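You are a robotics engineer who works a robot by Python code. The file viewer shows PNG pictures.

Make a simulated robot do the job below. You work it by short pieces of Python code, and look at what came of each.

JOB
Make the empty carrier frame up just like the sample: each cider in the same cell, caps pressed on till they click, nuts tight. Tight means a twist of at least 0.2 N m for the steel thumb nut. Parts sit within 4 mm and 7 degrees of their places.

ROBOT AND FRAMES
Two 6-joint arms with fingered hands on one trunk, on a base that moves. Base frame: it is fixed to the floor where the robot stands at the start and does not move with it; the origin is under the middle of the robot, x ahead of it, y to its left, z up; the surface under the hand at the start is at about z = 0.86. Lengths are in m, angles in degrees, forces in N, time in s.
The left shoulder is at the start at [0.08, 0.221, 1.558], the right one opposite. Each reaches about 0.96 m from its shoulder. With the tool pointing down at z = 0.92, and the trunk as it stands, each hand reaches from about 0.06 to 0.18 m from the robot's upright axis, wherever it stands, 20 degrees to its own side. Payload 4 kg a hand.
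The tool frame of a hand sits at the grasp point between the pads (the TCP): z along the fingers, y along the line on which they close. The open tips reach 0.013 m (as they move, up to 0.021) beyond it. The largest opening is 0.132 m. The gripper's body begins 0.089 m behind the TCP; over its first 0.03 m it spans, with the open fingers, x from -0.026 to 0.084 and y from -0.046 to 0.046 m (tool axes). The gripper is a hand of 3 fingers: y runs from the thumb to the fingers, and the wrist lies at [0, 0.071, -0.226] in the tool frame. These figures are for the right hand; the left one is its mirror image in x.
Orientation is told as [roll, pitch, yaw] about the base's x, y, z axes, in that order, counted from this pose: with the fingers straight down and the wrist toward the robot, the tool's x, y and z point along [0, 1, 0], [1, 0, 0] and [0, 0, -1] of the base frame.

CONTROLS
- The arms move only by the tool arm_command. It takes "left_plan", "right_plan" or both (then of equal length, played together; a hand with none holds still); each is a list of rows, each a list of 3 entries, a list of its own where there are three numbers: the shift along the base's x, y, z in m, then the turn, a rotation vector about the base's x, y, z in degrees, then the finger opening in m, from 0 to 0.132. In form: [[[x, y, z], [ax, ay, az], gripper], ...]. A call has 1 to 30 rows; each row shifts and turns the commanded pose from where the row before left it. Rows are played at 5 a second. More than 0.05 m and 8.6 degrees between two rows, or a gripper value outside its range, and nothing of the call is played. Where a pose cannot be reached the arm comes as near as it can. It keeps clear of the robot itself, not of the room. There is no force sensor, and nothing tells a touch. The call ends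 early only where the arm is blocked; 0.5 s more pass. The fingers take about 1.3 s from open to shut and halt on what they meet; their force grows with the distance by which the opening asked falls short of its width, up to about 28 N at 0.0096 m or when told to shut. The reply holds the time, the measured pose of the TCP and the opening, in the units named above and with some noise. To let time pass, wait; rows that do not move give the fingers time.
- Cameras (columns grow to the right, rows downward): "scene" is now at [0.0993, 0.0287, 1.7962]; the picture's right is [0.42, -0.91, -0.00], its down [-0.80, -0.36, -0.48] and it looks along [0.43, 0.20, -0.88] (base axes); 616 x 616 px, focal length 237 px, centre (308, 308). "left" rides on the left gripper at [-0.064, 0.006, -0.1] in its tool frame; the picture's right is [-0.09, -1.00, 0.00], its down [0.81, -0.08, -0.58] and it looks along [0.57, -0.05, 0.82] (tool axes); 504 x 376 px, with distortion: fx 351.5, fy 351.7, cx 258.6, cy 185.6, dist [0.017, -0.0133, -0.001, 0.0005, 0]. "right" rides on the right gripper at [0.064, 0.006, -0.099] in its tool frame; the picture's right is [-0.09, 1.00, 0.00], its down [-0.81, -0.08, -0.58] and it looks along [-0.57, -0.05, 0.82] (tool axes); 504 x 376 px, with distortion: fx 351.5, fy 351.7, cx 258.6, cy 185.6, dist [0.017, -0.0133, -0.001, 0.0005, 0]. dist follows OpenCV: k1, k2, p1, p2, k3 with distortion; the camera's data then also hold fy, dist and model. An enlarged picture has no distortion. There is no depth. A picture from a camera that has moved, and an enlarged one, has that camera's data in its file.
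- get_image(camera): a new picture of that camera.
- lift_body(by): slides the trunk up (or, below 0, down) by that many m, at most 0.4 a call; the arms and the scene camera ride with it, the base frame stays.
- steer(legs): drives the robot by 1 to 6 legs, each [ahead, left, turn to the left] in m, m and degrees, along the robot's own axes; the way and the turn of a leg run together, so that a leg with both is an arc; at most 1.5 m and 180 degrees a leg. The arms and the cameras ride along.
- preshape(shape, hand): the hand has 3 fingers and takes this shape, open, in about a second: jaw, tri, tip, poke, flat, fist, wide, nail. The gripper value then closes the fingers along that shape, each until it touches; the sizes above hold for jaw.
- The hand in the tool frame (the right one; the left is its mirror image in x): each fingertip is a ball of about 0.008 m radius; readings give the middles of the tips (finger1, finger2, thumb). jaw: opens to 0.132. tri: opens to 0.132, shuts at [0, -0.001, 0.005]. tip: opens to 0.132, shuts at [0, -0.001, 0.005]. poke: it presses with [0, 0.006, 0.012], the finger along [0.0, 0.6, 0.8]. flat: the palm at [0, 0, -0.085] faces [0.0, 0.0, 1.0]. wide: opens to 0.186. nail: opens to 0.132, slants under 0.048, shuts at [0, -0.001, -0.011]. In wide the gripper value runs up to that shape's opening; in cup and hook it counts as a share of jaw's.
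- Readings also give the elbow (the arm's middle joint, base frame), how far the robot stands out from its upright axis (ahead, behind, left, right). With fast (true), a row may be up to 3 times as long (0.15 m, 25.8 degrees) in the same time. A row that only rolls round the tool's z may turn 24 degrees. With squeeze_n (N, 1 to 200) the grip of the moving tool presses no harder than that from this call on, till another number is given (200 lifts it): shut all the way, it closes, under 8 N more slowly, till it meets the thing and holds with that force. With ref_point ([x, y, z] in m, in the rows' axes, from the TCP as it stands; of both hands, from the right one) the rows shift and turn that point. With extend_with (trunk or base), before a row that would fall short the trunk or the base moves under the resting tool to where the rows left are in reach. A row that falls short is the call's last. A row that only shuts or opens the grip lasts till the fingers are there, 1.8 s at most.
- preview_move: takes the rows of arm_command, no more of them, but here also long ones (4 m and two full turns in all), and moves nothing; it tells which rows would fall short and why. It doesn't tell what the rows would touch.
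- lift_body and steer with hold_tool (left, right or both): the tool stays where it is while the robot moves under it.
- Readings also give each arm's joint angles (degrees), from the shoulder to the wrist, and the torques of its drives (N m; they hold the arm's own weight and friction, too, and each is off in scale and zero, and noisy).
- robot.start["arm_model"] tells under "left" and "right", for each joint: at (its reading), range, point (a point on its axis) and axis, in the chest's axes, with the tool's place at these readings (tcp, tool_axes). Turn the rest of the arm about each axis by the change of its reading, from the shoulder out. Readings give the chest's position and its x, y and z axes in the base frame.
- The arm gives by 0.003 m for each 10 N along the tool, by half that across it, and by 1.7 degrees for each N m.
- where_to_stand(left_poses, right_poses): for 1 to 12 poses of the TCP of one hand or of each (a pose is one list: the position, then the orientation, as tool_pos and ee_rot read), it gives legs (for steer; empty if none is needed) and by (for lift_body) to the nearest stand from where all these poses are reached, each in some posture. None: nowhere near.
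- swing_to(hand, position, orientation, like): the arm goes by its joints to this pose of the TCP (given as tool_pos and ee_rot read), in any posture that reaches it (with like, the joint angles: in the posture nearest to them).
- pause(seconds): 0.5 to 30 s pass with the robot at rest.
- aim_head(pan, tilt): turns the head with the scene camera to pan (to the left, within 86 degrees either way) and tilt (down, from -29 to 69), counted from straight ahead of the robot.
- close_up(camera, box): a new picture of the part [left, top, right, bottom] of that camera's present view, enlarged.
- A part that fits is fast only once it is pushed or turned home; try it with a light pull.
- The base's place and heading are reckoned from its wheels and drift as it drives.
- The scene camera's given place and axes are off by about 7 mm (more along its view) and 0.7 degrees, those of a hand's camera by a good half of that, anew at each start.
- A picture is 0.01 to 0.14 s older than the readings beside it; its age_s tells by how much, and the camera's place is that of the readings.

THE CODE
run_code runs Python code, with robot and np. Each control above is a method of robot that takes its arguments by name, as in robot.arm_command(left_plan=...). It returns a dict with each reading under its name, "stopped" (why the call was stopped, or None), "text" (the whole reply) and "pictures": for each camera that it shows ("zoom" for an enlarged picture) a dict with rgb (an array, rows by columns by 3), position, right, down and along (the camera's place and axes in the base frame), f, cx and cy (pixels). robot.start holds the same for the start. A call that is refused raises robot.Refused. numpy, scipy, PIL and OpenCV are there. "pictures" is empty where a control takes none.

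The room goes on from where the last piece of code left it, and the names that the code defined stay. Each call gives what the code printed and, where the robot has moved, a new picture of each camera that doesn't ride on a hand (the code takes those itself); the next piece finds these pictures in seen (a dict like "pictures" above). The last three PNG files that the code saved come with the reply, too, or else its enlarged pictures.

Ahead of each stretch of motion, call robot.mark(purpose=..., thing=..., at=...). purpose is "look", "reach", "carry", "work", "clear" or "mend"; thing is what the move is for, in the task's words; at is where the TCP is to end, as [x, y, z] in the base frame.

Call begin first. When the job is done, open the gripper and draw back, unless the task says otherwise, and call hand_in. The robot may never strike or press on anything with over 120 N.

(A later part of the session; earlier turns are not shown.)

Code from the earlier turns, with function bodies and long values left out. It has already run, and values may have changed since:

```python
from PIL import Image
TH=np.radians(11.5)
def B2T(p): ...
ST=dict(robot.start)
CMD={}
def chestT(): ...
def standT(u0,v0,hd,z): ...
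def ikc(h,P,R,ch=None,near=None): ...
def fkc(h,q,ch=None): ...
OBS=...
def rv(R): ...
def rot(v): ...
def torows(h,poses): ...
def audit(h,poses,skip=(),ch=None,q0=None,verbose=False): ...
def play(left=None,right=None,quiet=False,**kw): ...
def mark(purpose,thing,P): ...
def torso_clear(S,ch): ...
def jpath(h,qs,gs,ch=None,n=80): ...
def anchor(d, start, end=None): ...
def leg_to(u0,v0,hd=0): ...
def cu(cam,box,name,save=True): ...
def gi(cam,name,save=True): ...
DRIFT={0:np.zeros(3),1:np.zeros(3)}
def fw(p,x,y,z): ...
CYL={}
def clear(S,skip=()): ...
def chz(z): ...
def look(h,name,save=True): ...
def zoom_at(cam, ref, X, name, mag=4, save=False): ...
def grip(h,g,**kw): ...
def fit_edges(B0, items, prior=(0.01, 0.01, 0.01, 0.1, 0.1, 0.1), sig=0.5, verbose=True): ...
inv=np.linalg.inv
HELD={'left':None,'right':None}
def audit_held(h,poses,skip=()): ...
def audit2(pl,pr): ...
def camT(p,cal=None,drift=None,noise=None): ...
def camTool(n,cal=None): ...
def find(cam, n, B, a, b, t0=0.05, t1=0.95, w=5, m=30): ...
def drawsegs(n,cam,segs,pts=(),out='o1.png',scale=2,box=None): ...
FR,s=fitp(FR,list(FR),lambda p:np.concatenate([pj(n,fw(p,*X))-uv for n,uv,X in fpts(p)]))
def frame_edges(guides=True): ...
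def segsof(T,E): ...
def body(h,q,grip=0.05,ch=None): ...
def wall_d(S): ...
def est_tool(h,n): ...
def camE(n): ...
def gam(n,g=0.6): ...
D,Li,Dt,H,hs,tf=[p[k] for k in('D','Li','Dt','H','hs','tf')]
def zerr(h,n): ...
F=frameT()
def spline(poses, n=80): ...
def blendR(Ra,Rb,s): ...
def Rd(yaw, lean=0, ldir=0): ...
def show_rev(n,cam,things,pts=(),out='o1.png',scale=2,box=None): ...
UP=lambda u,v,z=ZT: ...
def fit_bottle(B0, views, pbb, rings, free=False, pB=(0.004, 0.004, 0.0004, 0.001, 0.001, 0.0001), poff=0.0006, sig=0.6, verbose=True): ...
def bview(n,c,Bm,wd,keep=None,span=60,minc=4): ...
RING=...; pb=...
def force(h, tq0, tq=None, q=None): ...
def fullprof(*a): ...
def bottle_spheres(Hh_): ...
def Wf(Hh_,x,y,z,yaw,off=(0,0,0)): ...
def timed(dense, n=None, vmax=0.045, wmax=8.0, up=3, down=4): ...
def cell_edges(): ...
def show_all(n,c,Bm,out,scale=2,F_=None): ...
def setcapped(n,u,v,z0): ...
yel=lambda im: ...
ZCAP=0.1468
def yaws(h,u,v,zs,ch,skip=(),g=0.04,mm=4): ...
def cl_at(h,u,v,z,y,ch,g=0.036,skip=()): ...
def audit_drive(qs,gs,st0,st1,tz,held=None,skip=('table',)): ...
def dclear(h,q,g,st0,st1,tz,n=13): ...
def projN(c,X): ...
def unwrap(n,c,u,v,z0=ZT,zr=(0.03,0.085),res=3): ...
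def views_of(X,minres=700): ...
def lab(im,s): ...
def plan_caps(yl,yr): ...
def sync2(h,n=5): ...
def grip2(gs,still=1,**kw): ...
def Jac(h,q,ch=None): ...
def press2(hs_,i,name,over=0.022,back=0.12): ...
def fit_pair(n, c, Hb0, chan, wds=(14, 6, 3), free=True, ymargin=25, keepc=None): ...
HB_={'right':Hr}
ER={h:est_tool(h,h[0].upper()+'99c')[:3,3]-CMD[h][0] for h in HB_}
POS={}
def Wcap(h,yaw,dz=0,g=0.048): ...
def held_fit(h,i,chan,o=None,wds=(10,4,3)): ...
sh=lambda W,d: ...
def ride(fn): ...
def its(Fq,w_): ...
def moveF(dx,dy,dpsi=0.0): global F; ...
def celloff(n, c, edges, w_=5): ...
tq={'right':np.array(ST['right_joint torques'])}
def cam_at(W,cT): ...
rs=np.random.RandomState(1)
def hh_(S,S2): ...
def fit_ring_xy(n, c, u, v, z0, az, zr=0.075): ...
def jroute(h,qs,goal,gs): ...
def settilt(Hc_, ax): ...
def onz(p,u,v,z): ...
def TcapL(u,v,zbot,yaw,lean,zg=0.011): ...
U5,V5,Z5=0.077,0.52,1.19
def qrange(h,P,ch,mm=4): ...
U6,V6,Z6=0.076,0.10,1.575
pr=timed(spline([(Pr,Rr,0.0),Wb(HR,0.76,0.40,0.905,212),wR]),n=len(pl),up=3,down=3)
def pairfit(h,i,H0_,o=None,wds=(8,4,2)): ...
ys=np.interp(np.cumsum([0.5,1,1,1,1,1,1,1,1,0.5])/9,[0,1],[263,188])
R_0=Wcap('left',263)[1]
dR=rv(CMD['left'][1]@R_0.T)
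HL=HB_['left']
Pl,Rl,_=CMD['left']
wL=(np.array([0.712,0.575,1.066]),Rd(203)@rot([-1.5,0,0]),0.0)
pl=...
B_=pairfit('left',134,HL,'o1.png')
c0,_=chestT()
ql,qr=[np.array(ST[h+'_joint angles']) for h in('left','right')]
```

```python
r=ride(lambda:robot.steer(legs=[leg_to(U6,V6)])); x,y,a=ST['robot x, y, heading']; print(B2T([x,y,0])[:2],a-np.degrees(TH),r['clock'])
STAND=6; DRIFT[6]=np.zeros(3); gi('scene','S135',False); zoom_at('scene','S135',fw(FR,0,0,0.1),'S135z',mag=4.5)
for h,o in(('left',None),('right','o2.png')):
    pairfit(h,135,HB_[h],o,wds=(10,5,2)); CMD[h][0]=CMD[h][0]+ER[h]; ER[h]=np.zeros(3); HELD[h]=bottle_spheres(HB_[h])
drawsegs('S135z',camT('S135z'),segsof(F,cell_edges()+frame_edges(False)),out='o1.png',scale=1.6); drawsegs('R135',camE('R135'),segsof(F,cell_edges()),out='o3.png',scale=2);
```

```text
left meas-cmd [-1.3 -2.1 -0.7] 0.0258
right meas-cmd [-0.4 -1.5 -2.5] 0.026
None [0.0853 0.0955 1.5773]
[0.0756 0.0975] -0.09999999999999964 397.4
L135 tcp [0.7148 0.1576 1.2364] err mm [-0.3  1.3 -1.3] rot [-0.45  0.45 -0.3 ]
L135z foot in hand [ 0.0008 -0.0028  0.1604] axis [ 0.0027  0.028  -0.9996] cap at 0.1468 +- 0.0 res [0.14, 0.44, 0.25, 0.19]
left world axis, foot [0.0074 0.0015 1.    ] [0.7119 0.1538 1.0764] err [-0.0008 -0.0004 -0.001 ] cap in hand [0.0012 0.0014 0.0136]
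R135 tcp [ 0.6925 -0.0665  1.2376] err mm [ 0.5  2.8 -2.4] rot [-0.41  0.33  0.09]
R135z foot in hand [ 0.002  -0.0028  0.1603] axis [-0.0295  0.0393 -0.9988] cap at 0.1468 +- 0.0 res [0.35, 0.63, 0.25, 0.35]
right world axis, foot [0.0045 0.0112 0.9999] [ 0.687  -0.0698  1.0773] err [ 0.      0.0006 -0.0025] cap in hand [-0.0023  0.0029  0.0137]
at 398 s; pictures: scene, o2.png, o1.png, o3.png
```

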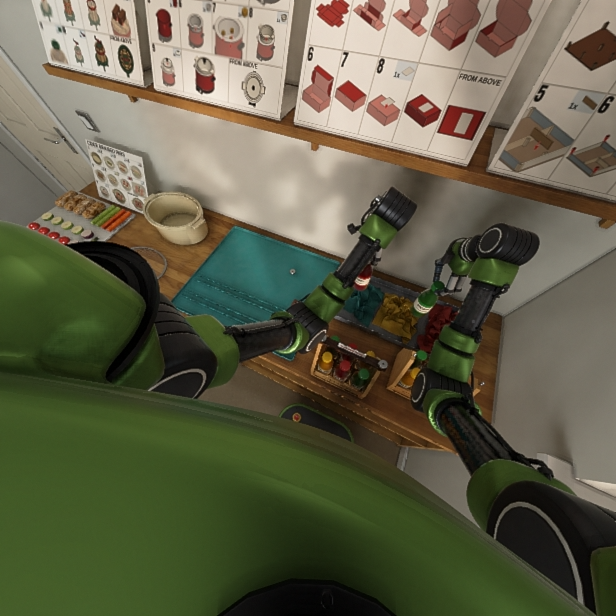

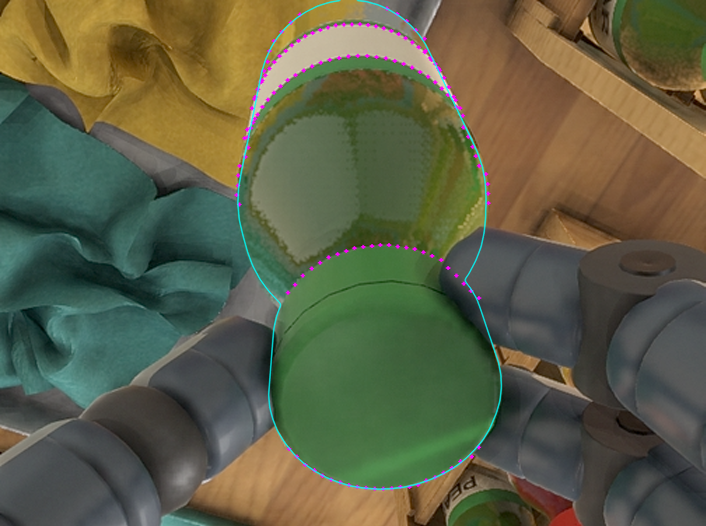

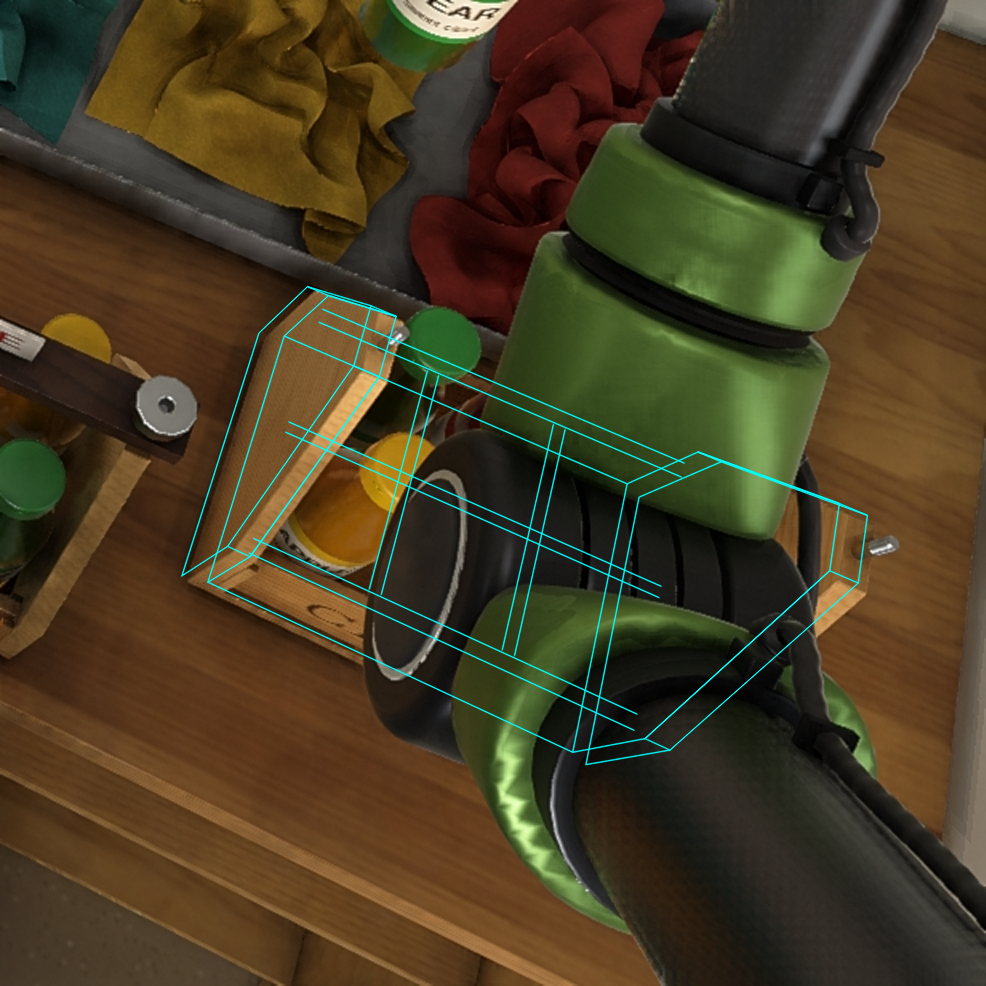

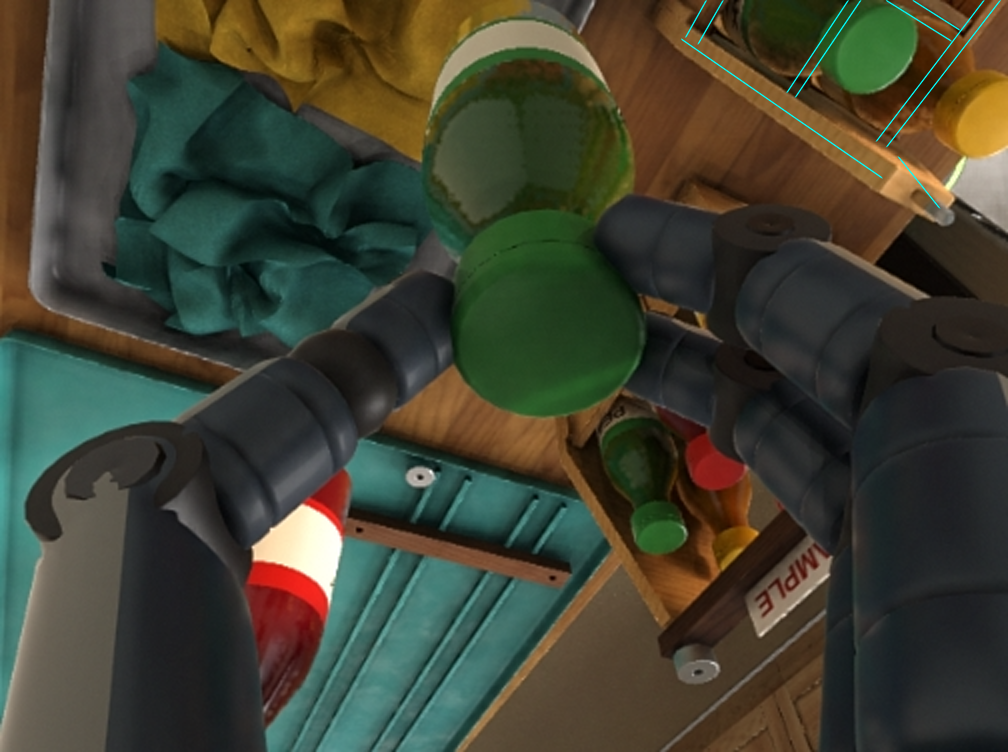

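```python
zoom_at('scene','S135',fw(FR,-0.02,0.07,0.1),'S135y',mag=7); cS=camT('S135y'); cu('right',[300,0,504,152],'R135y',False); cR=camE('R135y'); Lo_=Li+FR['tw']
def itsS(n,c,Fq,w_): return [find(c,n,Fq,a,b,0.1,0.9,w_) for a,b in(((-D,Li,hs),(-Dt,Li,H)),((-D,Lo_,hs),(-Dt,Lo_,H)),((D,Lo_,hs),(Dt,Lo_,H)),((-D,Lo_,0),(-D,Lo_,hs)),((-D,Lo_,0),(D,Lo_,0)),((-D,Lo_,0),(-D,0.03,0)))]
def itsR(n,c,Fq,w_): return [find(c,n,Fq,(D,Li,hs),(Dt,Li,H),0.1,0.9,w_),find(c,n,Fq,(D,Lo_,hs),(Dt,Lo_,H),0.1,0.9,w_),find(c,n,Fq,(Dt,Li,H),(Dt,Lo_,H),0.15,0.85,w_+2,m=10),find(c,n,Fq,(D,Li,hs),(D,Lo_,hs),0.15,0.85,w_+2,m=10)]
out=[]
for fn,n_,c_,o in((itsS,'S135y',cS,'o1.png'),(itsR,'R135y',cR,'o2.png')):
    Fq=F@UP(-0.002,-0.0035,0)
    for w_ in(6,3,3): Fq=fit_edges(Fq,fn(n_,c_,Fq,w_),prior=(0.005,0.005,1e-6,1e-6,1e-6,0.002),verbose=w_==3)
    print((inv(F)@Fq)[:3,3],np.degrees(np.arctan2(*(inv(F)@Fq)[[1,0],0]))); out.append(Fq); drawsegs(n_,c_,segsof(Fq,cell_edges()+frame_edges(False)),out=o,scale=1.4)
```

```text
shift mm [-0.1 -0.   0. ] turn [ 0.    0.   -0.05] sd [0.2 0.1 0. ] [0.   0.   0.08] res px [0.19, 0.37, 0.91, 0.16, 0.39, 0.66]
shift mm [-0. -0.  0.] turn [ 0.    0.   -0.02] sd [0.2 0.1 0. ] [0.   0.   0.08] res px [0.2, 0.31, 0.91, 0.18, 0.43, 0.65]
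[-0.0022 -0.0041  0.    ] -0.4073952399709663
shift mm [-0.1 -0.7  0. ] turn [ 0. -0. -0.] sd [0.2 0.1 0. ] [0.  0.  0.1] res px [0.41, 0.3, 0.43, 2.07]
shift mm [ 0.  -0.1  0. ] turn [ 0.   -0.    0.02] sd [0.2 0.1 0. ] [0.   0.   0.11] res px [0.36, 0.41, 0.4, 1.89]
[-0.0036 -0.006   0.    ] -0.15561505399105852
at 398 s; pictures: o1.png, o2.png
```

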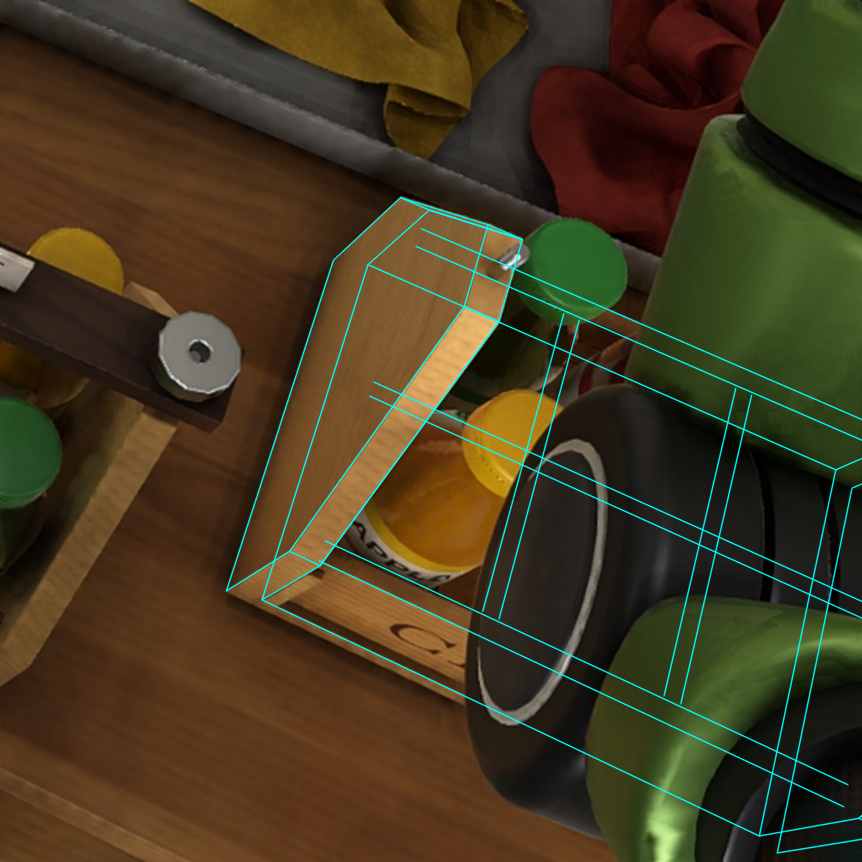

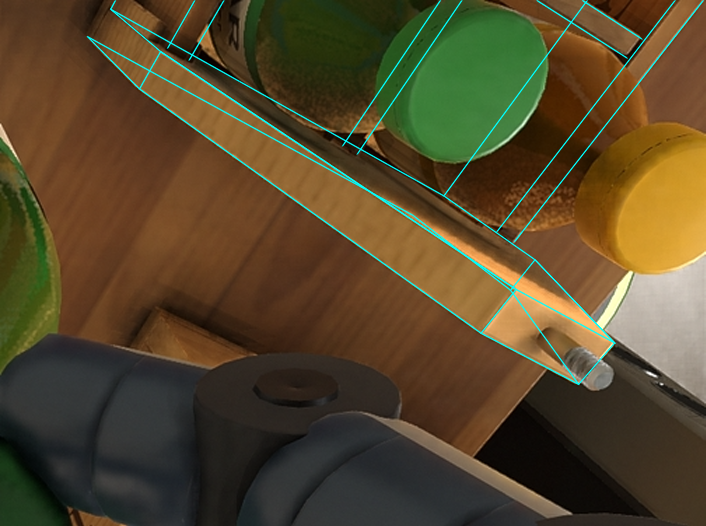

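```python
moveF(-0.0028,-0.0052,-0.002); HR=HB_['right']
for k_ in('sample','sampleH'): lo,hi=OBS[k_]; OBS[k_]=(list(np.array(lo)+[-0.004,-0.005,0]),list(np.array(hi)+[-0.004,-0.002,0]))
d2=spline([tuple(CMD['right']),Wf(HR,0.095,0.04,0.21,205),Wf(HR,0.035,-0.012,0.203,202),Wf(HR,-0.01,-0.03,0.194,202),Wf(HR,-0.036,-0.040,0.172,204),Wf(HR,-0.039,-0.052,0.125,207),Wf(HR,-0.0345,-0.0605,0.094,208),Wf(HR,-0.034,-0.0615,0.085,208)],160)
pr=timed(d2,vmax=0.031,up=3,down=4); audit('right',pr); audit_held('right',pr); audit2([tuple(CMD['left'])],pr)
tx=robot.preview_move(right_plan=torows('right',pr+[Wf(HR,-0.033,-0.066,0.04,208),Wf(HR,-0.033,-0.066,0.008,208)]))['text']; print(tx[:150]); assert tx.startswith('every row')
mark('carry','pear cider',Wf(HR,-0.033,-0.066,0.01,208)[0]); r=play(right=pr)
Bh=pairfit('right',136,HR); print((inv(F)@Bh)[:3,2:].T); show_all(gam('R136z',0.7),camE('R136z'),Bh,'o1.png')
gi('scene','S136',False); zoom_at('scene','S136',fw(FR,-0.033,-0.05,0.1),'S136y',mag=7); show_all(gam('S136y',0.8),camT('S136y'),Bh,'o2.png',scale=1.4)
```

```text
right 16 rows; joint margin (np.float64(5.2), 9) max dq 5.4 clear ((0.025, 'frame', 24), 15) q end [ 31.  -5.   0. 125.  33. -97. 133.]
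right held clear ((0.008, 'frame', 10), 14) [0.106, 0.095, 0.079, 0.061, 0.047, 0.038, 0.032, 0.028, 0.024, 0.025, 0.029, 0.021, 0.016, 0.011, 0.008, 0.008]
hand to hand [0.126 0.137 0.153 0.175 0.198 0.222 0.246 0.268 0.286 0.297 0.297 0.296 0.295 0.295 0.294 0.294]
every row is in reach
right fingertips at the last pose, as now bent (base frame): [[0.52, -0.178, 1.028], [0.503, -0.161, 1.028], [0.542, -0.144, 1.0
right P [ 0.4857 -0.2547  1.1087] rpy [  -1.6   -2.9 -151.8] err mm [ 0.4 -0.  -0.1] rot [-0.4  0.5  0.2] grip 0.026 q [31.0, -5.2, 0.0, 125.2, 32.4, -98.4, 132.5] tq [-2.89, 5.27, -0.66, 9.5, 0.44, 0.29, 0.0]
R136 tcp [ 0.4871 -0.2541  1.1081] err mm [ 1.8  0.6 -0.8] rot [-0.4   0.5   0.16]
R136z foot in hand [ 0.0024 -0.0028  0.1606] axis [-0.0338  0.0382 -0.9987] cap at 0.1468 +- 0.0 res [0.48, 0.31, 1.01, 0.25]
right world axis, foot [0.0079 0.0112 0.9999] [ 0.4807 -0.2552  0.9478] err [ 0.0011  0.0003 -0.0005] cap in hand [-0.0025  0.0028  0.014 ]
[[ 0.0076  0.0115  0.9999]
 [-0.0342 -0.0627  0.0842]]
at 401 s; pictures: scene, o1.png, o2.png
```

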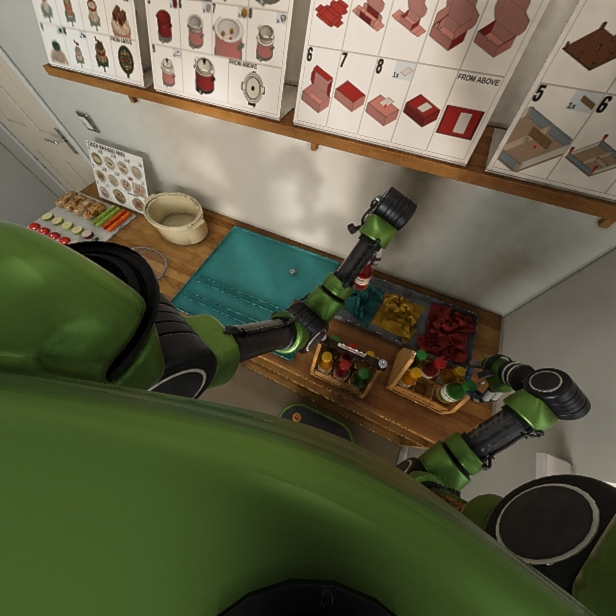

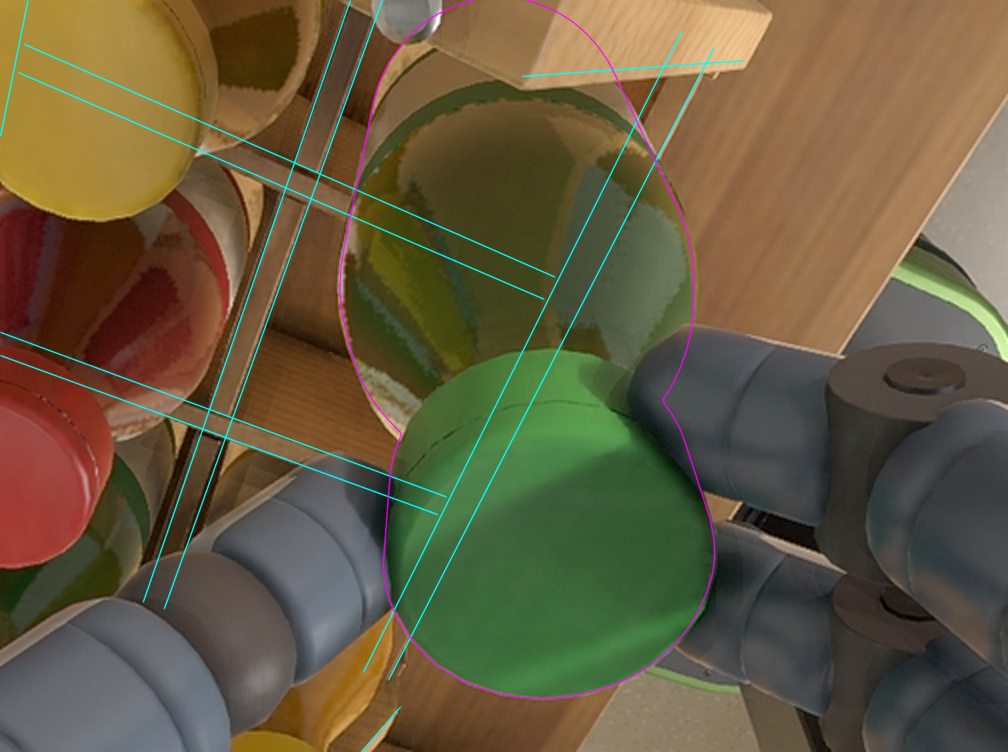

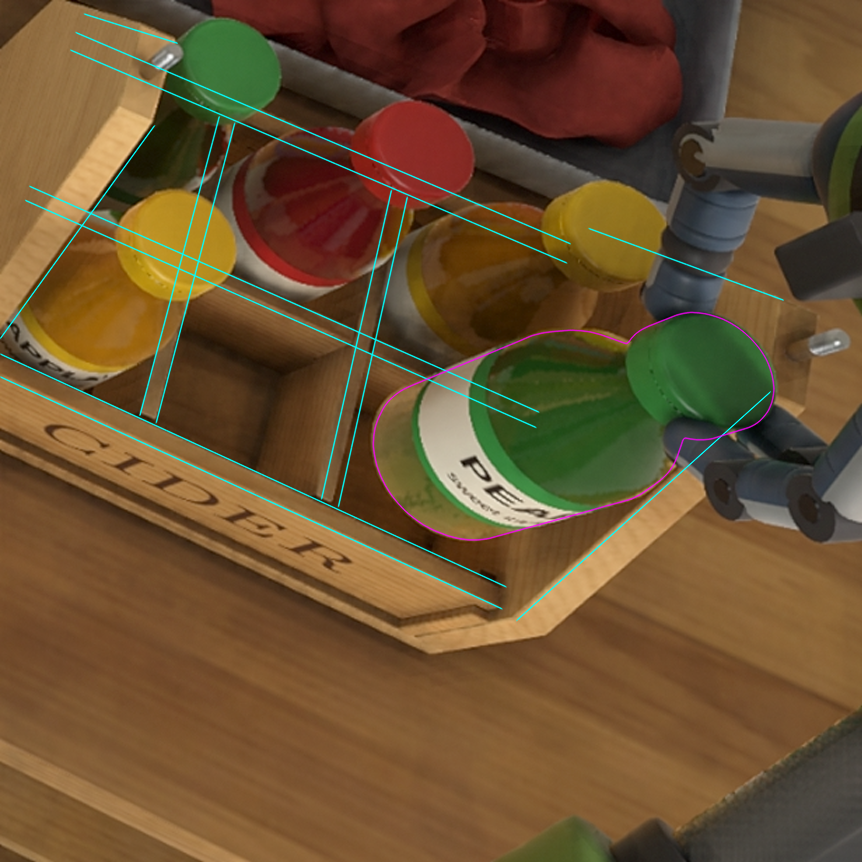

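```python
z=0.072
celloff('R136z',camE('R136z'),[('long f',(-0.003,-0.07,z),(-0.003,-0.04,z),0),('long f2',(-0.003,-0.025,z),(-0.003,0.025,z),0),('cd r',(-0.012,-0.036,z),(0.012,-0.036,z),1),('cd l',(-0.012,-0.030,z),(0.012,-0.030,z),1),('rail out',(-0.071,-0.062,z),(-0.071,-0.08,z),0),('wall',(-D,-Li,hs),(-Dt,-Li,H),1)],w_=6)
celloff('S136y',camT('S136y'),[('cd l',(-0.058,-0.030,z),(-0.008,-0.030,z),1),('rail in',(-0.063,-0.025,z),(-0.063,0.025,z),0),('long f',(-0.003,-0.025,z),(-0.003,0.025,z),0),('wall',(-D,-Li,hs),(-0.05,-Li,hs+(D-0.05)*(H-hs)/(D-Dt)),1)],w_=6)
Bs,_,_=fit_bottle(Bh,[bview('S136y',camT('S136y'),Bh,4,keep=lambda p:p[0]<430 and p[1]>255)],pb,RING,pB=(0.003,0.003,1e-5,1e-5,1e-5,1e-5)); print((inv(F)@Bs)[:3,3])
```

```text
long f 0.2 spread 0.2 | long f2 0.5 spread 0.09 | cd r 1.7 spread 0.05 | cd l 1.3 spread 0.19 | rail out -0.8 spread 0.2 | wall 1.7 spread 0.13 | 
cd l 1.4 spread 1.64 | rail in -0.4 spread 0.2 | long f 1.7 spread 0.02 | wall 1.2 spread 0.25 | 
shift [-0.4  0.5  0. ] tilt [0. 0.] sd [0.1 0.1 0. ] [0. 0.] offs [] res [0.35, 0.17, 0.2]
[-0.0344 -0.0621  0.0842]
at 401 s; pictures: none, as the robot has not moved
```

```python
HR=HB_['right']; off=ER['right'].copy()
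pr=[Wf(HR,-0.0329,y,z_,208,off) for y,z_ in((-0.0638,0.082),(-0.0646,0.078),(-0.0646,0.073),(-0.0646,0.068),(-0.0646,0.063))]
tq['right']=np.array(ST['right_joint torques']); r=play(right=pr,quiet=True); Bh=pairfit('right',137,HR); e=ER['right']; print(e-off,force('right',tq['right']),(inv(F)@Bh)[:3,2:].T)
gi('scene','S137',False); zoom_at('scene','S137',fw(FR,-0.033,-0.05,0.1),'S137y',mag=7); show_all(gam('S137y',0.8),camT('S137y'),Bh,'o2.png',scale=1.4)
W=Wf(HR,-0.0329,-0.0646,0.008,208); S=body('right',ikc('right',W[0],W[1]),0.036); d=wall_d(S); print(np.round(np.sort(d)[:4],4),np.argsort(d)[:4],clear(S,('frame',)))
```

```text
R137 tcp [ 0.4859 -0.2579  1.089 ] err mm [0.7 0.5 1.3] rot [-0.42  0.04  0.15]
R137z foot in hand [ 0.0009 -0.0026  0.1608] axis [-0.0235  0.0367 -0.9991] cap at 0.1468 +- 0.0 res [0.42, 0.71, 1.52, 1.63]
right world axis, foot [ 0.0076 -0.0028  1.    ] [ 0.4801 -0.2562  0.9272] err [0.0004 0.0008 0.0003] cap in hand [-0.0025  0.0028  0.0141]
[-0.0007  0.0005  0.0008] [-0.4 -0.4  0.3] [[ 0.0076 -0.0026  1.    ]
 [-0.0348 -0.0638  0.0637]]
[0.0019 0.0143 0.0159 0.0187] [24 27 21 22] (0.008, 'pBRn', 29)
at 403 s; pictures: scene, o2.png
```

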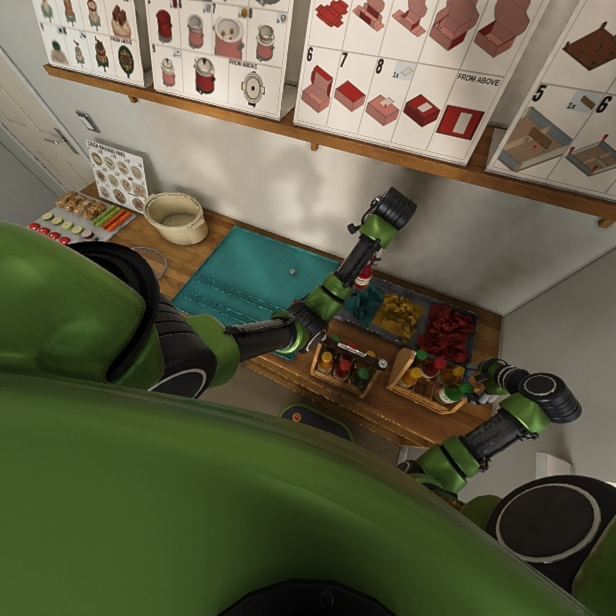

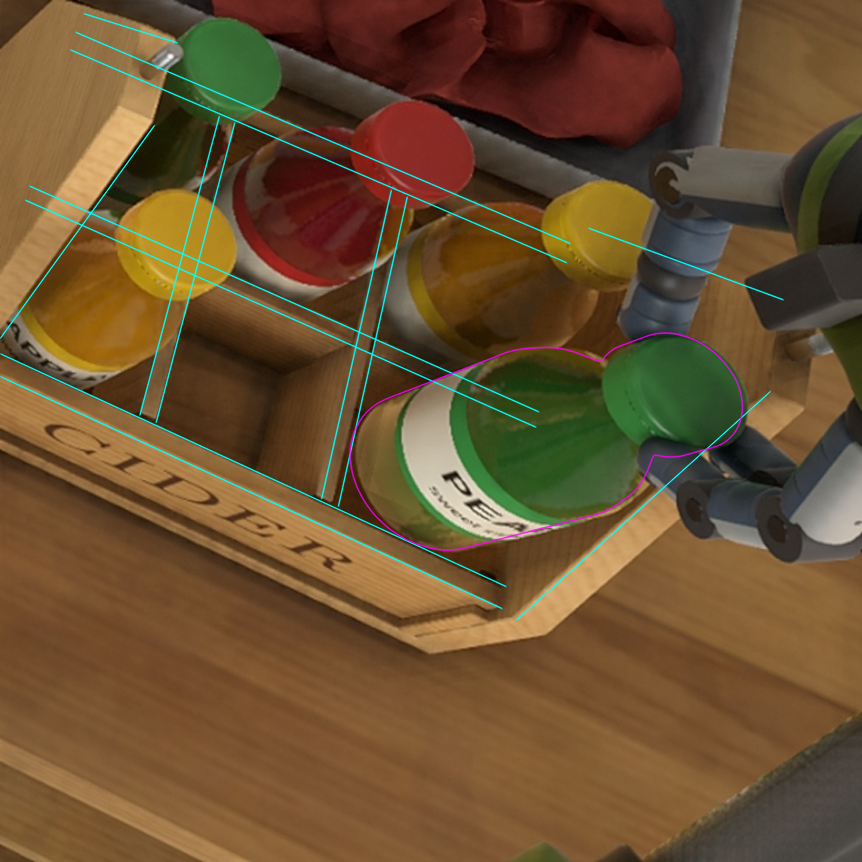

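```python
HB_['right']=HR; off=ER['right']*[1,1,0]
pr=[Wf(HR,-0.033,-0.0644,z_,207.5,off) for z_ in(0.054,0.041,0.028,0.018,0.012,0.0085)]; assert audit('right',pr) is not None
r=play(right=pr,quiet=True); e=zerr('right','R138'); print(e-off,force('right',tq['right'])); TW=est_tool('right','R138'); print((inv(F)@TW@HR)[:3,2:].T)
assert (inv(F)@TW@HR)[2,3]<0.0128
mark('clear','pear cider',CMD['right'][0]+[0,0,0.04]); grip('right',0.037); look('right','R139',False)
setcapped('pFR',*fw(FR,-0.033,-0.0645,0.010)); HELD['right']=None
show_all(gam('R139',0.7),camE('R139'),UP(*fw(FR,-0.033,-0.0645,0.010)),'o1.png',scale=1.8)
gi('scene','S139',False); zoom_at('scene','S139',fw(FR,-0.033,0.0,0.09),'S139y',mag=7); cS=camT('S139y'); rows=[]
for k_ in('pFL','pFR'):
    B_=fit_ring_xy('S139y',cS,*CYL[k_][:2],0.8735,(130,200)); rows.append(unwrap(gam('S139y',0.7),cS,*B_[:2,3],z0=0.8735,zr=(0.05,0.08))[:,240:840])
Image.fromarray(np.vstack(rows)).resize((1200,384)).save('o2.png')
```

```text
right 6 rows; joint margin (np.float64(21.7), 0) max dq 2.1 clear ((0.007, 'frame', 24), 2) q end [ 32.  -8.   0. 114.  33. -87. 125.]
R138 tcp [ 0.486 -0.257  1.035] err mm [0.2 1.8 2.3] rot [-0.3  -0.    0.18]
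[-0.0001  0.      0.0017] [-0.3 -0.2  4.3]
[[ 0.0005  0.0053  1.    ]
 [-0.0332 -0.0652  0.0102]]
clock 406.1 grip 0.0376 [[0.0124, 0.0263, 0.0051], [-0.0128, 0.0261, 0.005], [-0.0001, -0.0273, 0.0035]]
R139 tcp [ 0.486  -0.2577  1.0317] err mm [ 0.2  1.1 -1. ] rot [-0.35  0.23  0.07]
moved [0.2 1.5] res 0.01
moved [-0.4 -0.3] res 0.1
at 406 s; pictures: scene, o1.png, o2.png
```

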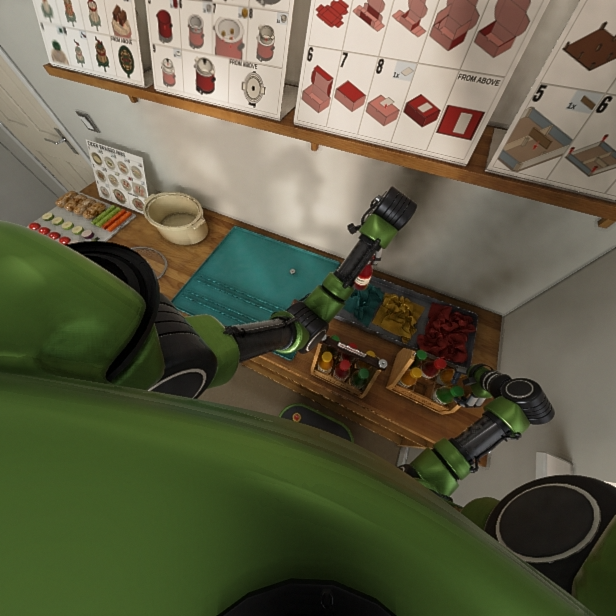

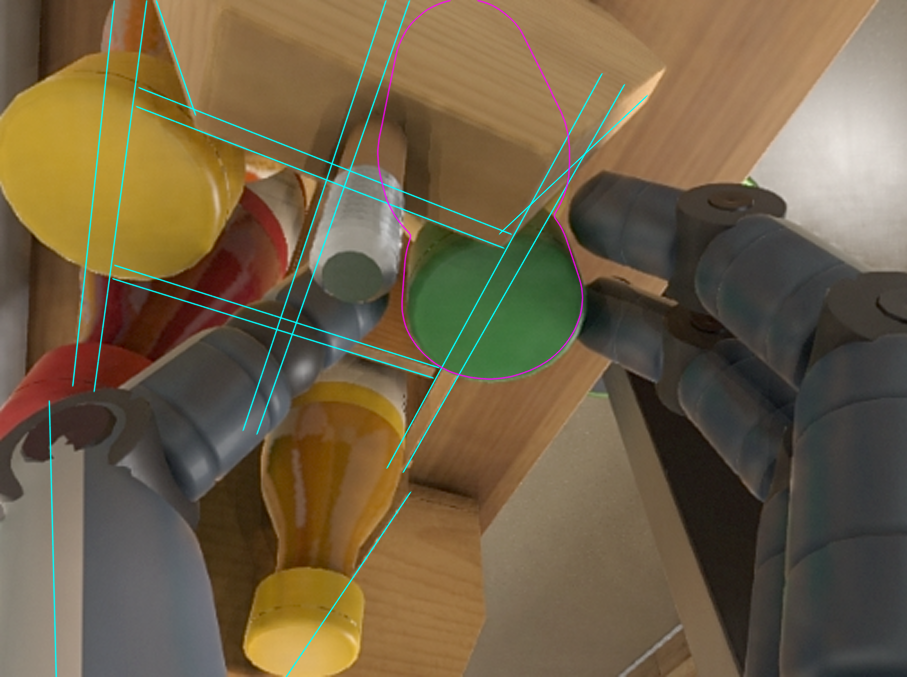

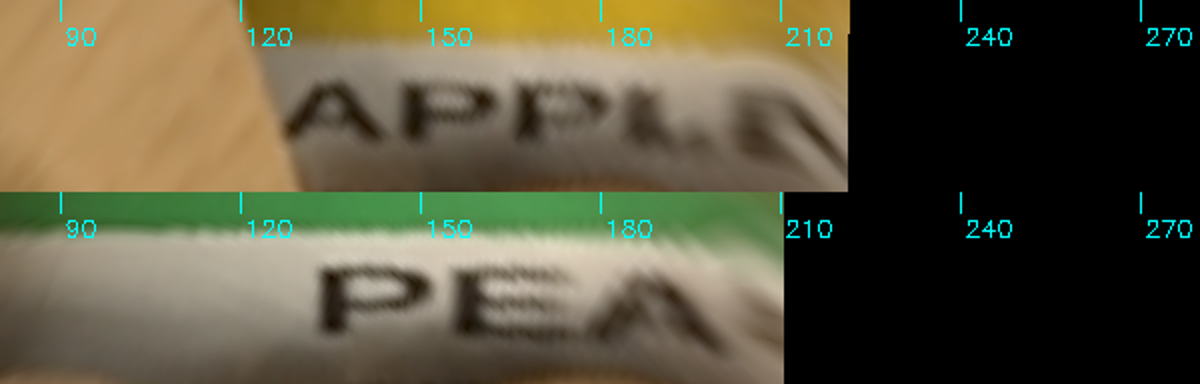

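```python
HL=HB_['left']; c0,Rc0=chestT(); cS_=standT(0.076,0.0,0,1.585)
SLs=[body('left',ikc('left',*Wf(HL,-0.033,0,z_,y)[:2]),0.04) for z_,y in((0.01,219),(0.085,219),(0.19,208))]+[body('left',ikc('left',fw(FR,0,0,z_),Rd(178)),0.04) for z_ in(0.225,0.26)]
for y in(140,180,220,250):
    q=ikc('left',fw(FR,0,-0.102,0.238),Rd(y),cS_)
    if q is not None: SLs.append(body('left',q,0.04))
SL=np.concatenate(SLs); qn=np.array(ST['right_joint angles']); best=[]
for i in range(9000):
    q=np.array([rs.uniform(-10,35),rs.uniform(-56,-25),0,rs.uniform(105,138),rs.uniform(-30,50),rs.uniform(-105,-50),rs.uniform(110,150)])
    S=body('right',q,0.04); hh=hh_(S,SL)
    if hh<0.06 or torso_clear(S,chestT())<0.008: continue
    dc=dclear('right',q,0.04,(0.076,0.0),(0.076,0.25),1.575,6); dc2=min(clear(body('right',q,0.04,standT(0.076,v0,0,1.46)))[0] for v0 in(0.1,0.2))
    if min(dc,dc2,clear(S)[0])<0.045: continue
    P,R,_=fkc('right',q); best.append((np.linalg.norm((q-qn)[:6]*[1,1,1,1,0.4,0.5]),q,P,round(hh,3),R[:,2],dc,dc2,round(torso_clear(S[18:][np.r_[0:9,0:24]],chestT()),3)))
best.sort(key=lambda x:x[0]); print(len(best))
for b in best[:8]: print(round(b[0]),np.round(b[1]),b[2],b[3],np.round(b[4],2),b[5:])
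```

```text
370
46 [  3. -39.   0. 112. -14. -96. 126.] [ 0.1344 -0.245   0.9693] 0.084 [-0.64 -0.65 -0.42] (0.079, 0.049, np.float64(0.039))
46 [ -1. -38.   0. 108.   4. -88. 125.] [ 0.1495 -0.1832  0.909 ] 0.102 [-0.58 -0.49 -0.65] (0.068, 0.05, np.float64(0.025))
47 [ -1. -40.   0. 116.   7. -86. 140.] [ 0.1567 -0.1516  0.9363] 0.071 [-0.63 -0.31 -0.71] (0.079, 0.05, np.float64(0.02))
47 [ -0. -41.   0. 112.  13. -78. 128.] [ 0.1658 -0.1419  0.902 ] 0.097 [-0.52 -0.31 -0.8 ] (0.083, 0.063, np.float64(0.01))
47 [  2. -41.   0. 116.  -2. -89. 127.] [ 0.1495 -0.2043  0.9484] 0.076 [-0.58 -0.53 -0.63] (0.091, 0.058, np.float64(0.032))
47 [  2. -41.   0. 111.  15. -61. 142.] [ 0.2064 -0.1213  0.8809] 0.106 [-0.42 -0.14 -0.9 ] (0.066, 0.047, np.float64(0.023))
47 [ -2. -38.   0. 107.   8. -91. 115.] [ 0.1443 -0.1735  0.9038] 0.107 [-0.54 -0.49 -0.68] (0.068, 0.052, np.float64(0.015))
47 [ -1. -41.   0. 117.   9. -79. 129.] [ 0.1929 -0.1555  0.9249] 0.069 [-0.45 -0.36 -0.82] (0.062, 0.045, np.float64(0.024))
at 406 s; pictures: none, as the robot has not moved
```

```python
qp=np.array([0,-40,0,116,3,-82,132.]); Pp,Rp,_=fkc('right',qp); S=body('right',qp,0.04); print(Pp,hh_(S,SL),torso_clear(S,chestT()))
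Pr,Rr,_=CMD['right']; ty=Rr[:,1]*[1,1,0]*0.0012
up1=(Pr+ty+[0,0,0.028],Rr,0.037); up2=(Pr+[-0.03,0.004,0.06],Rr,0.04)
qa=ikc('right',up2[0],up2[1],near=qn); qm=np.array([16,-25,0,130,18,-90,132.]); print(np.round(qa))
dr=spline([tuple(CMD['right']),(Pr+ty*0.7+[0,0,0.008],Rr,0.037),up1,up2],30)+anchor(jpath('right',[qa,qm,qp],[0.04]*3),up2,(Pp,Rp,0.04))[1:]
pr=timed(dr,vmax=0.04,wmax=7,up=3,down=3); audit('right',pr,verbose=True)
dl=spline([tuple(CMD['left']),Wf(HL,0.14,0.16,0.212,204),Wf(HL,0.075,0.035,0.207,205),Wf(HL,0.02,0.004,0.199,207),Wf(HL,-0.03,0.0,0.185,210),Wf(HL,-0.039,0.0,0.145,215),Wf(HL,-0.036,0.0005,0.10,219),Wf(HL,-0.0335,0.001,0.085,219)],200)
pl_=timed(dl,vmax=0.034,wmax=6,up=3,down=4); pl=[tuple(CMD['left'])]*2+pl_; audit('left',pl); audit_held('left',pl); audit2(pl,pr)
n=max(len(pl),len(pr)); print(robot.preview_move(left_plan=torows('left',pl+[pl[-1]]*(n-len(pl))),right_plan=torows('right',pr+[pr[-1]]*(n-len(pr))))['text'][:200])
```

```text
[ 0.1848 -0.1783  0.9316] 0.06745790516672992 0.0189043473288237
[ 34. -10.   0. 126.  34. -96. 129.]
0 [ 0.485  -0.2592  1.0421] [ 32.  -8.   0. 116.  33. -88. 126.] (-0.001, 'pFRn', 25)
1 [ 0.4847 -0.2594  1.0611] [ 32.  -7.   0. 118.  33. -91. 128.] (0.013, 'frame', 24)
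2 [ 0.4697 -0.257   1.0841] [ 33.  -8.   0. 123.  33. -95. 129.] (0.032, 'pFRn', 26)
3 [ 0.4448 -0.2377  1.086 ] [ 31. -12.   0. 128.  31. -95. 130.] (0.037, 'pFRn', 26)
4 [ 0.4217 -0.2121  1.0704] [ 26. -17.   0. 129.  27. -94. 131.] (0.049, 'pFRn', 26)
5 [ 0.3945 -0.1925  1.0526] [ 21. -21.   0. 130.  22. -92. 132.] (0.044, 'pFLn', 32)
6 [ 0.3639 -0.1789  1.0349] [ 16. -25.   0. 130.  18. -90. 132.] (0.051, 'pFLn', 32)
7 [ 0.3324 -0.1716  1.0152] [ 12. -29.   0. 129.  14. -88. 132.] (0.074, 'pFLn', 35)
8 [ 0.3009 -0.1684  0.9943] [  8. -32.   0. 127.  11. -86. 132.] (0.091, 'sample', 21)
9 [ 0.2688 -0.1682  0.9742] [  6. -35.   0. 124.   9. -85. 132.] (0.084, 'sample', 21)
10 [ 0.2358 -0.1706  0.9556] [  3. -37.   0. 121.   6. -84. 132.] (0.089, 'sample', 21)
11 [ 0.2105 -0.1738  0.943 ] [  2. -38.   0. 118.   5. -83. 132.] (0.096, 'sample', 20)
12 [ 0.1934 -0.1767  0.9352] [  1. -40.   0. 117.   4. -82. 132.] (0.102, 'sample', 20)
13 [ 0.1848 -0.1783  0.9316] [  0. -40.   0. 116.   3. -82. 132.] (0.106, 'sample', 20)
right 14 rows; joint margin (np.float64(17.0), 6) max dq 5.3 clear ((-0.001, 'pFRn', 25), 0) q end [  0. -40.   0. 116.   3. -82. 132.]
left 22 rows; joint margin (np.float64(4.0), 16) max dq 6.6 clear ((0.057, 'shelf', 19), 0) q end [ -63.   40.    0.   60.  -39. -105.  -87.]
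left held clear ((0.01, 'pFR', 8), 19) [0.16, 0.16, 0.16, 0.145, 0.11, 0.065, 0.037, 0.027, 0.024, 0.016, 0.01]
hand to hand [0.292 0.292 0.289 0.283 0.277 0.256 0.222 0.198 0.185 0.178 0.18  0.18  0.181 0.176 0.167 0.152 0.137 0.123 0.113 0.106 0.1   0.098]
every row is in reach
left fingertips at the last pose, as now bent (base frame): [[0.49, -0.096, 1.104], [0.508, -0.112, 1.104], [0.525, -0.074, 1.103]]
right fingertips at the last pose, as now bent
at 406 s; pictures: scene
```

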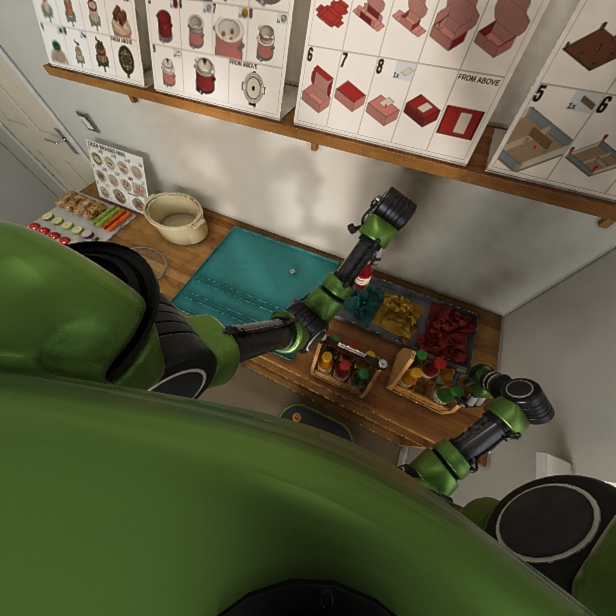

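```python
mark('carry','berry cider',Wf(HL,-0.033,0,0.01,219)[0]); r=play(left=pl,right=pr)
Bh=pairfit('left',140,HL); print((inv(F)@Bh)[:3,2:].T); show_all(gam('L140z',0.7),camE('L140z'),Bh,'o1.png')
gi('scene','S140',False); zoom_at('scene','S140',fw(FR,-0.033,0.0,0.1),'S140y',mag=7); show_all(gam('S140y',0.8),camT('S140y'),Bh,'o2.png',scale=1.4)
```

```text
left P [ 0.4834 -0.1905  1.1089] rpy [   0.3   -2.1 -141.2] err mm [-0.5 -1.1 -0. ] rot [-0.4  0.3 -0.2] grip 0.0256 q [-63.3, 39.4, 0.0, 61.3, -38.6, -105.5, -86.8] tq [0.66, 18.13, 0.3, 7.36, -0.86, -0.08, 0.01]
right P [ 0.1836 -0.1759  0.9326] rpy [  -8.6  -41.7 -126.6] err mm [-1.2  2.4  1. ] rot [-0.2  0.2  0.4] grip 0.0398 q [-1.9, -40.4, 0.0, 116.3, 2.9, -81.9, 133.7] tq [-3.32, -2.97, -0.47, 7.0, -0.4, -0.61, -0.02]
L140 tcp [ 0.4842 -0.1906  1.1076] err mm [ 0.3 -1.2 -1.3] rot [-0.33  0.27 -0.23]
L140z foot in hand [ 0.0013 -0.0029  0.1605] axis [ 0.001   0.0291 -0.9996] cap at 0.1468 +- 0.0 res [0.34, 0.27, 0.47, 0.21]
left world axis, foot [0.003  0.0073 1.    ] [ 0.4829 -0.1939  0.9478] err [-0.0001 -0.0011 -0.0007] cap in hand [0.0014 0.0014 0.0138]
[[ 0.0027  0.0073  1.    ]
 [-0.0339 -0.0015  0.0842]]
at 412 s; pictures: scene, o1.png, o2.png
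```

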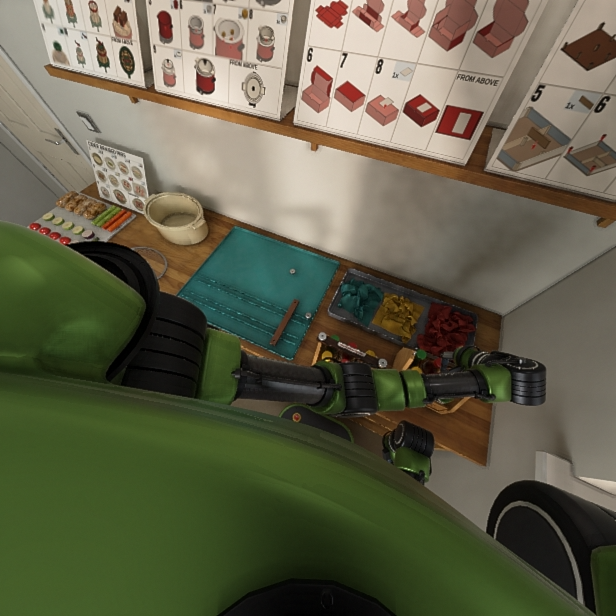

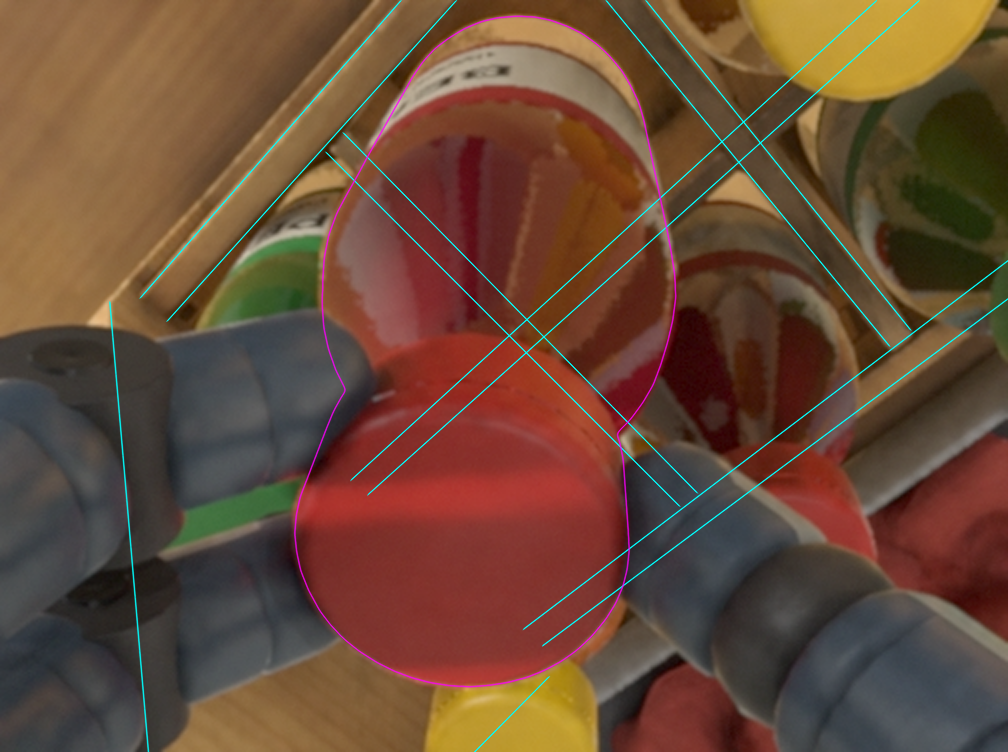

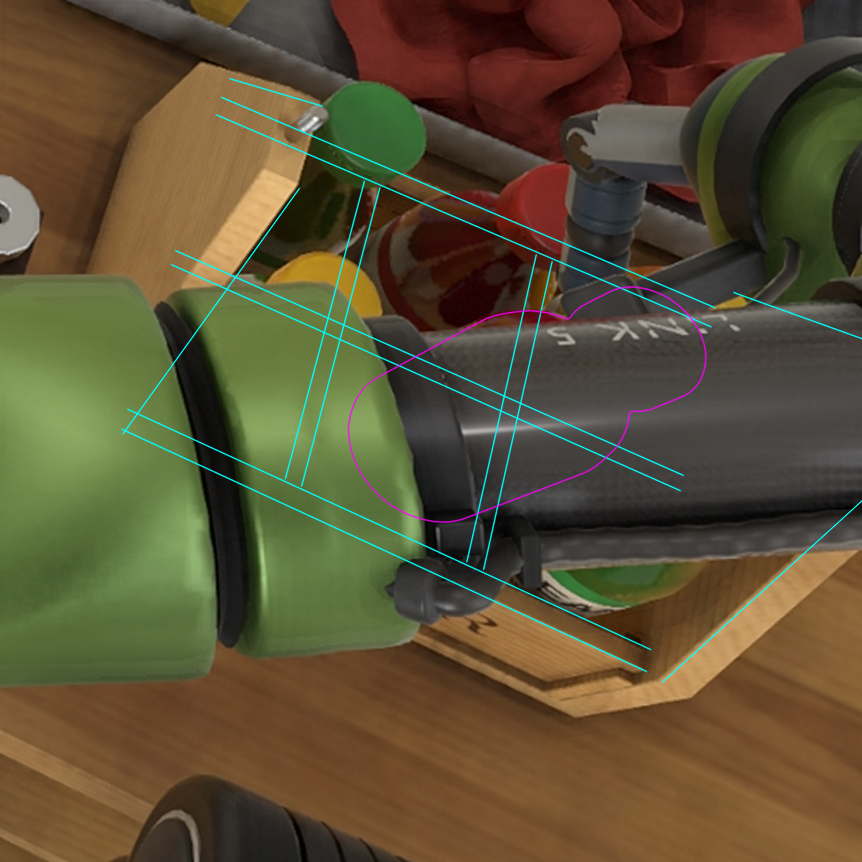

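```python
celloff('L140z',camE('L140z'),[('long f',(-0.003,0.015,z),(-0.003,0.05,z),0),('long b',(0.003,0.015,z),(0.003,0.05,z),0),('cdL in',(-0.03,0.030,z),(-0.006,0.030,z),1),('cdL out',(-0.03,0.036,z),(-0.006,0.036,z),1),('cdL b',(0.008,0.036,z),(0.05,0.036,z),1),('rail in',(-0.063,-0.025,z),(-0.063,0.0,z),0),('rail out',(-0.071,-0.07,z),(-0.071,0.0,z),0),('cdR',(-0.062,-0.030,z),(-0.055,-0.030,z),1)],w_=5)
HL=HB_['left']; off=ER['left'].copy()
pl=[Wf(HL,-0.0332,y,z_,219,off) for y,z_ in((-0.0005,0.082),(0.0002,0.078),(0.0002,0.073),(0.0002,0.068),(0.0002,0.063))]
tq['left']=np.array(ST['left_joint torques']); r=play(left=pl,quiet=True); Bh=pairfit('left',141,HL); print(ER['left']-off,force('left',tq['left']),(inv(F)@Bh)[:3,2:].T); show_all(gam('L141z',0.7),camE('L141z'),Bh,'o1.png',scale=1.5)
```

```text
long f 1.5 spread 1.33 | long b 1.4 spread 0.42 | cdL in -0.7 spread 0.22 | cdL out -0.6 spread 0.18 | cdL b -0.4 spread 0.28 | rail in -0.5 spread 0.21 | rail out -0.4 spread 0.22 | cdR 0.9 spread 0.25 | 
L141 tcp [ 0.4828 -0.1881  1.0877] err mm [-1.4  0.8  0. ] rot [-0.48  0.28 -0.14]
L141z foot in hand [ 0.0007 -0.0028  0.1593] axis [ 0.0008  0.0293 -0.9996] cap at 0.1468 +- 0.0 res [0.26, 0.34, 0.53, 0.51]
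left world axis, foot [0.0044 0.0076 1.    ] [ 0.4819 -0.1915  0.9284] err [-0.0006  0.0005 -0.    ] cap in hand [0.0009 0.0015 0.0126]
[-0.0005  0.0016  0.0006] [0.8 0.2 0.1] [[ 0.0041  0.0077  1.    ]
 [-0.0349  0.0009  0.0648]]
at 413 s; pictures: scene, o1.png
```

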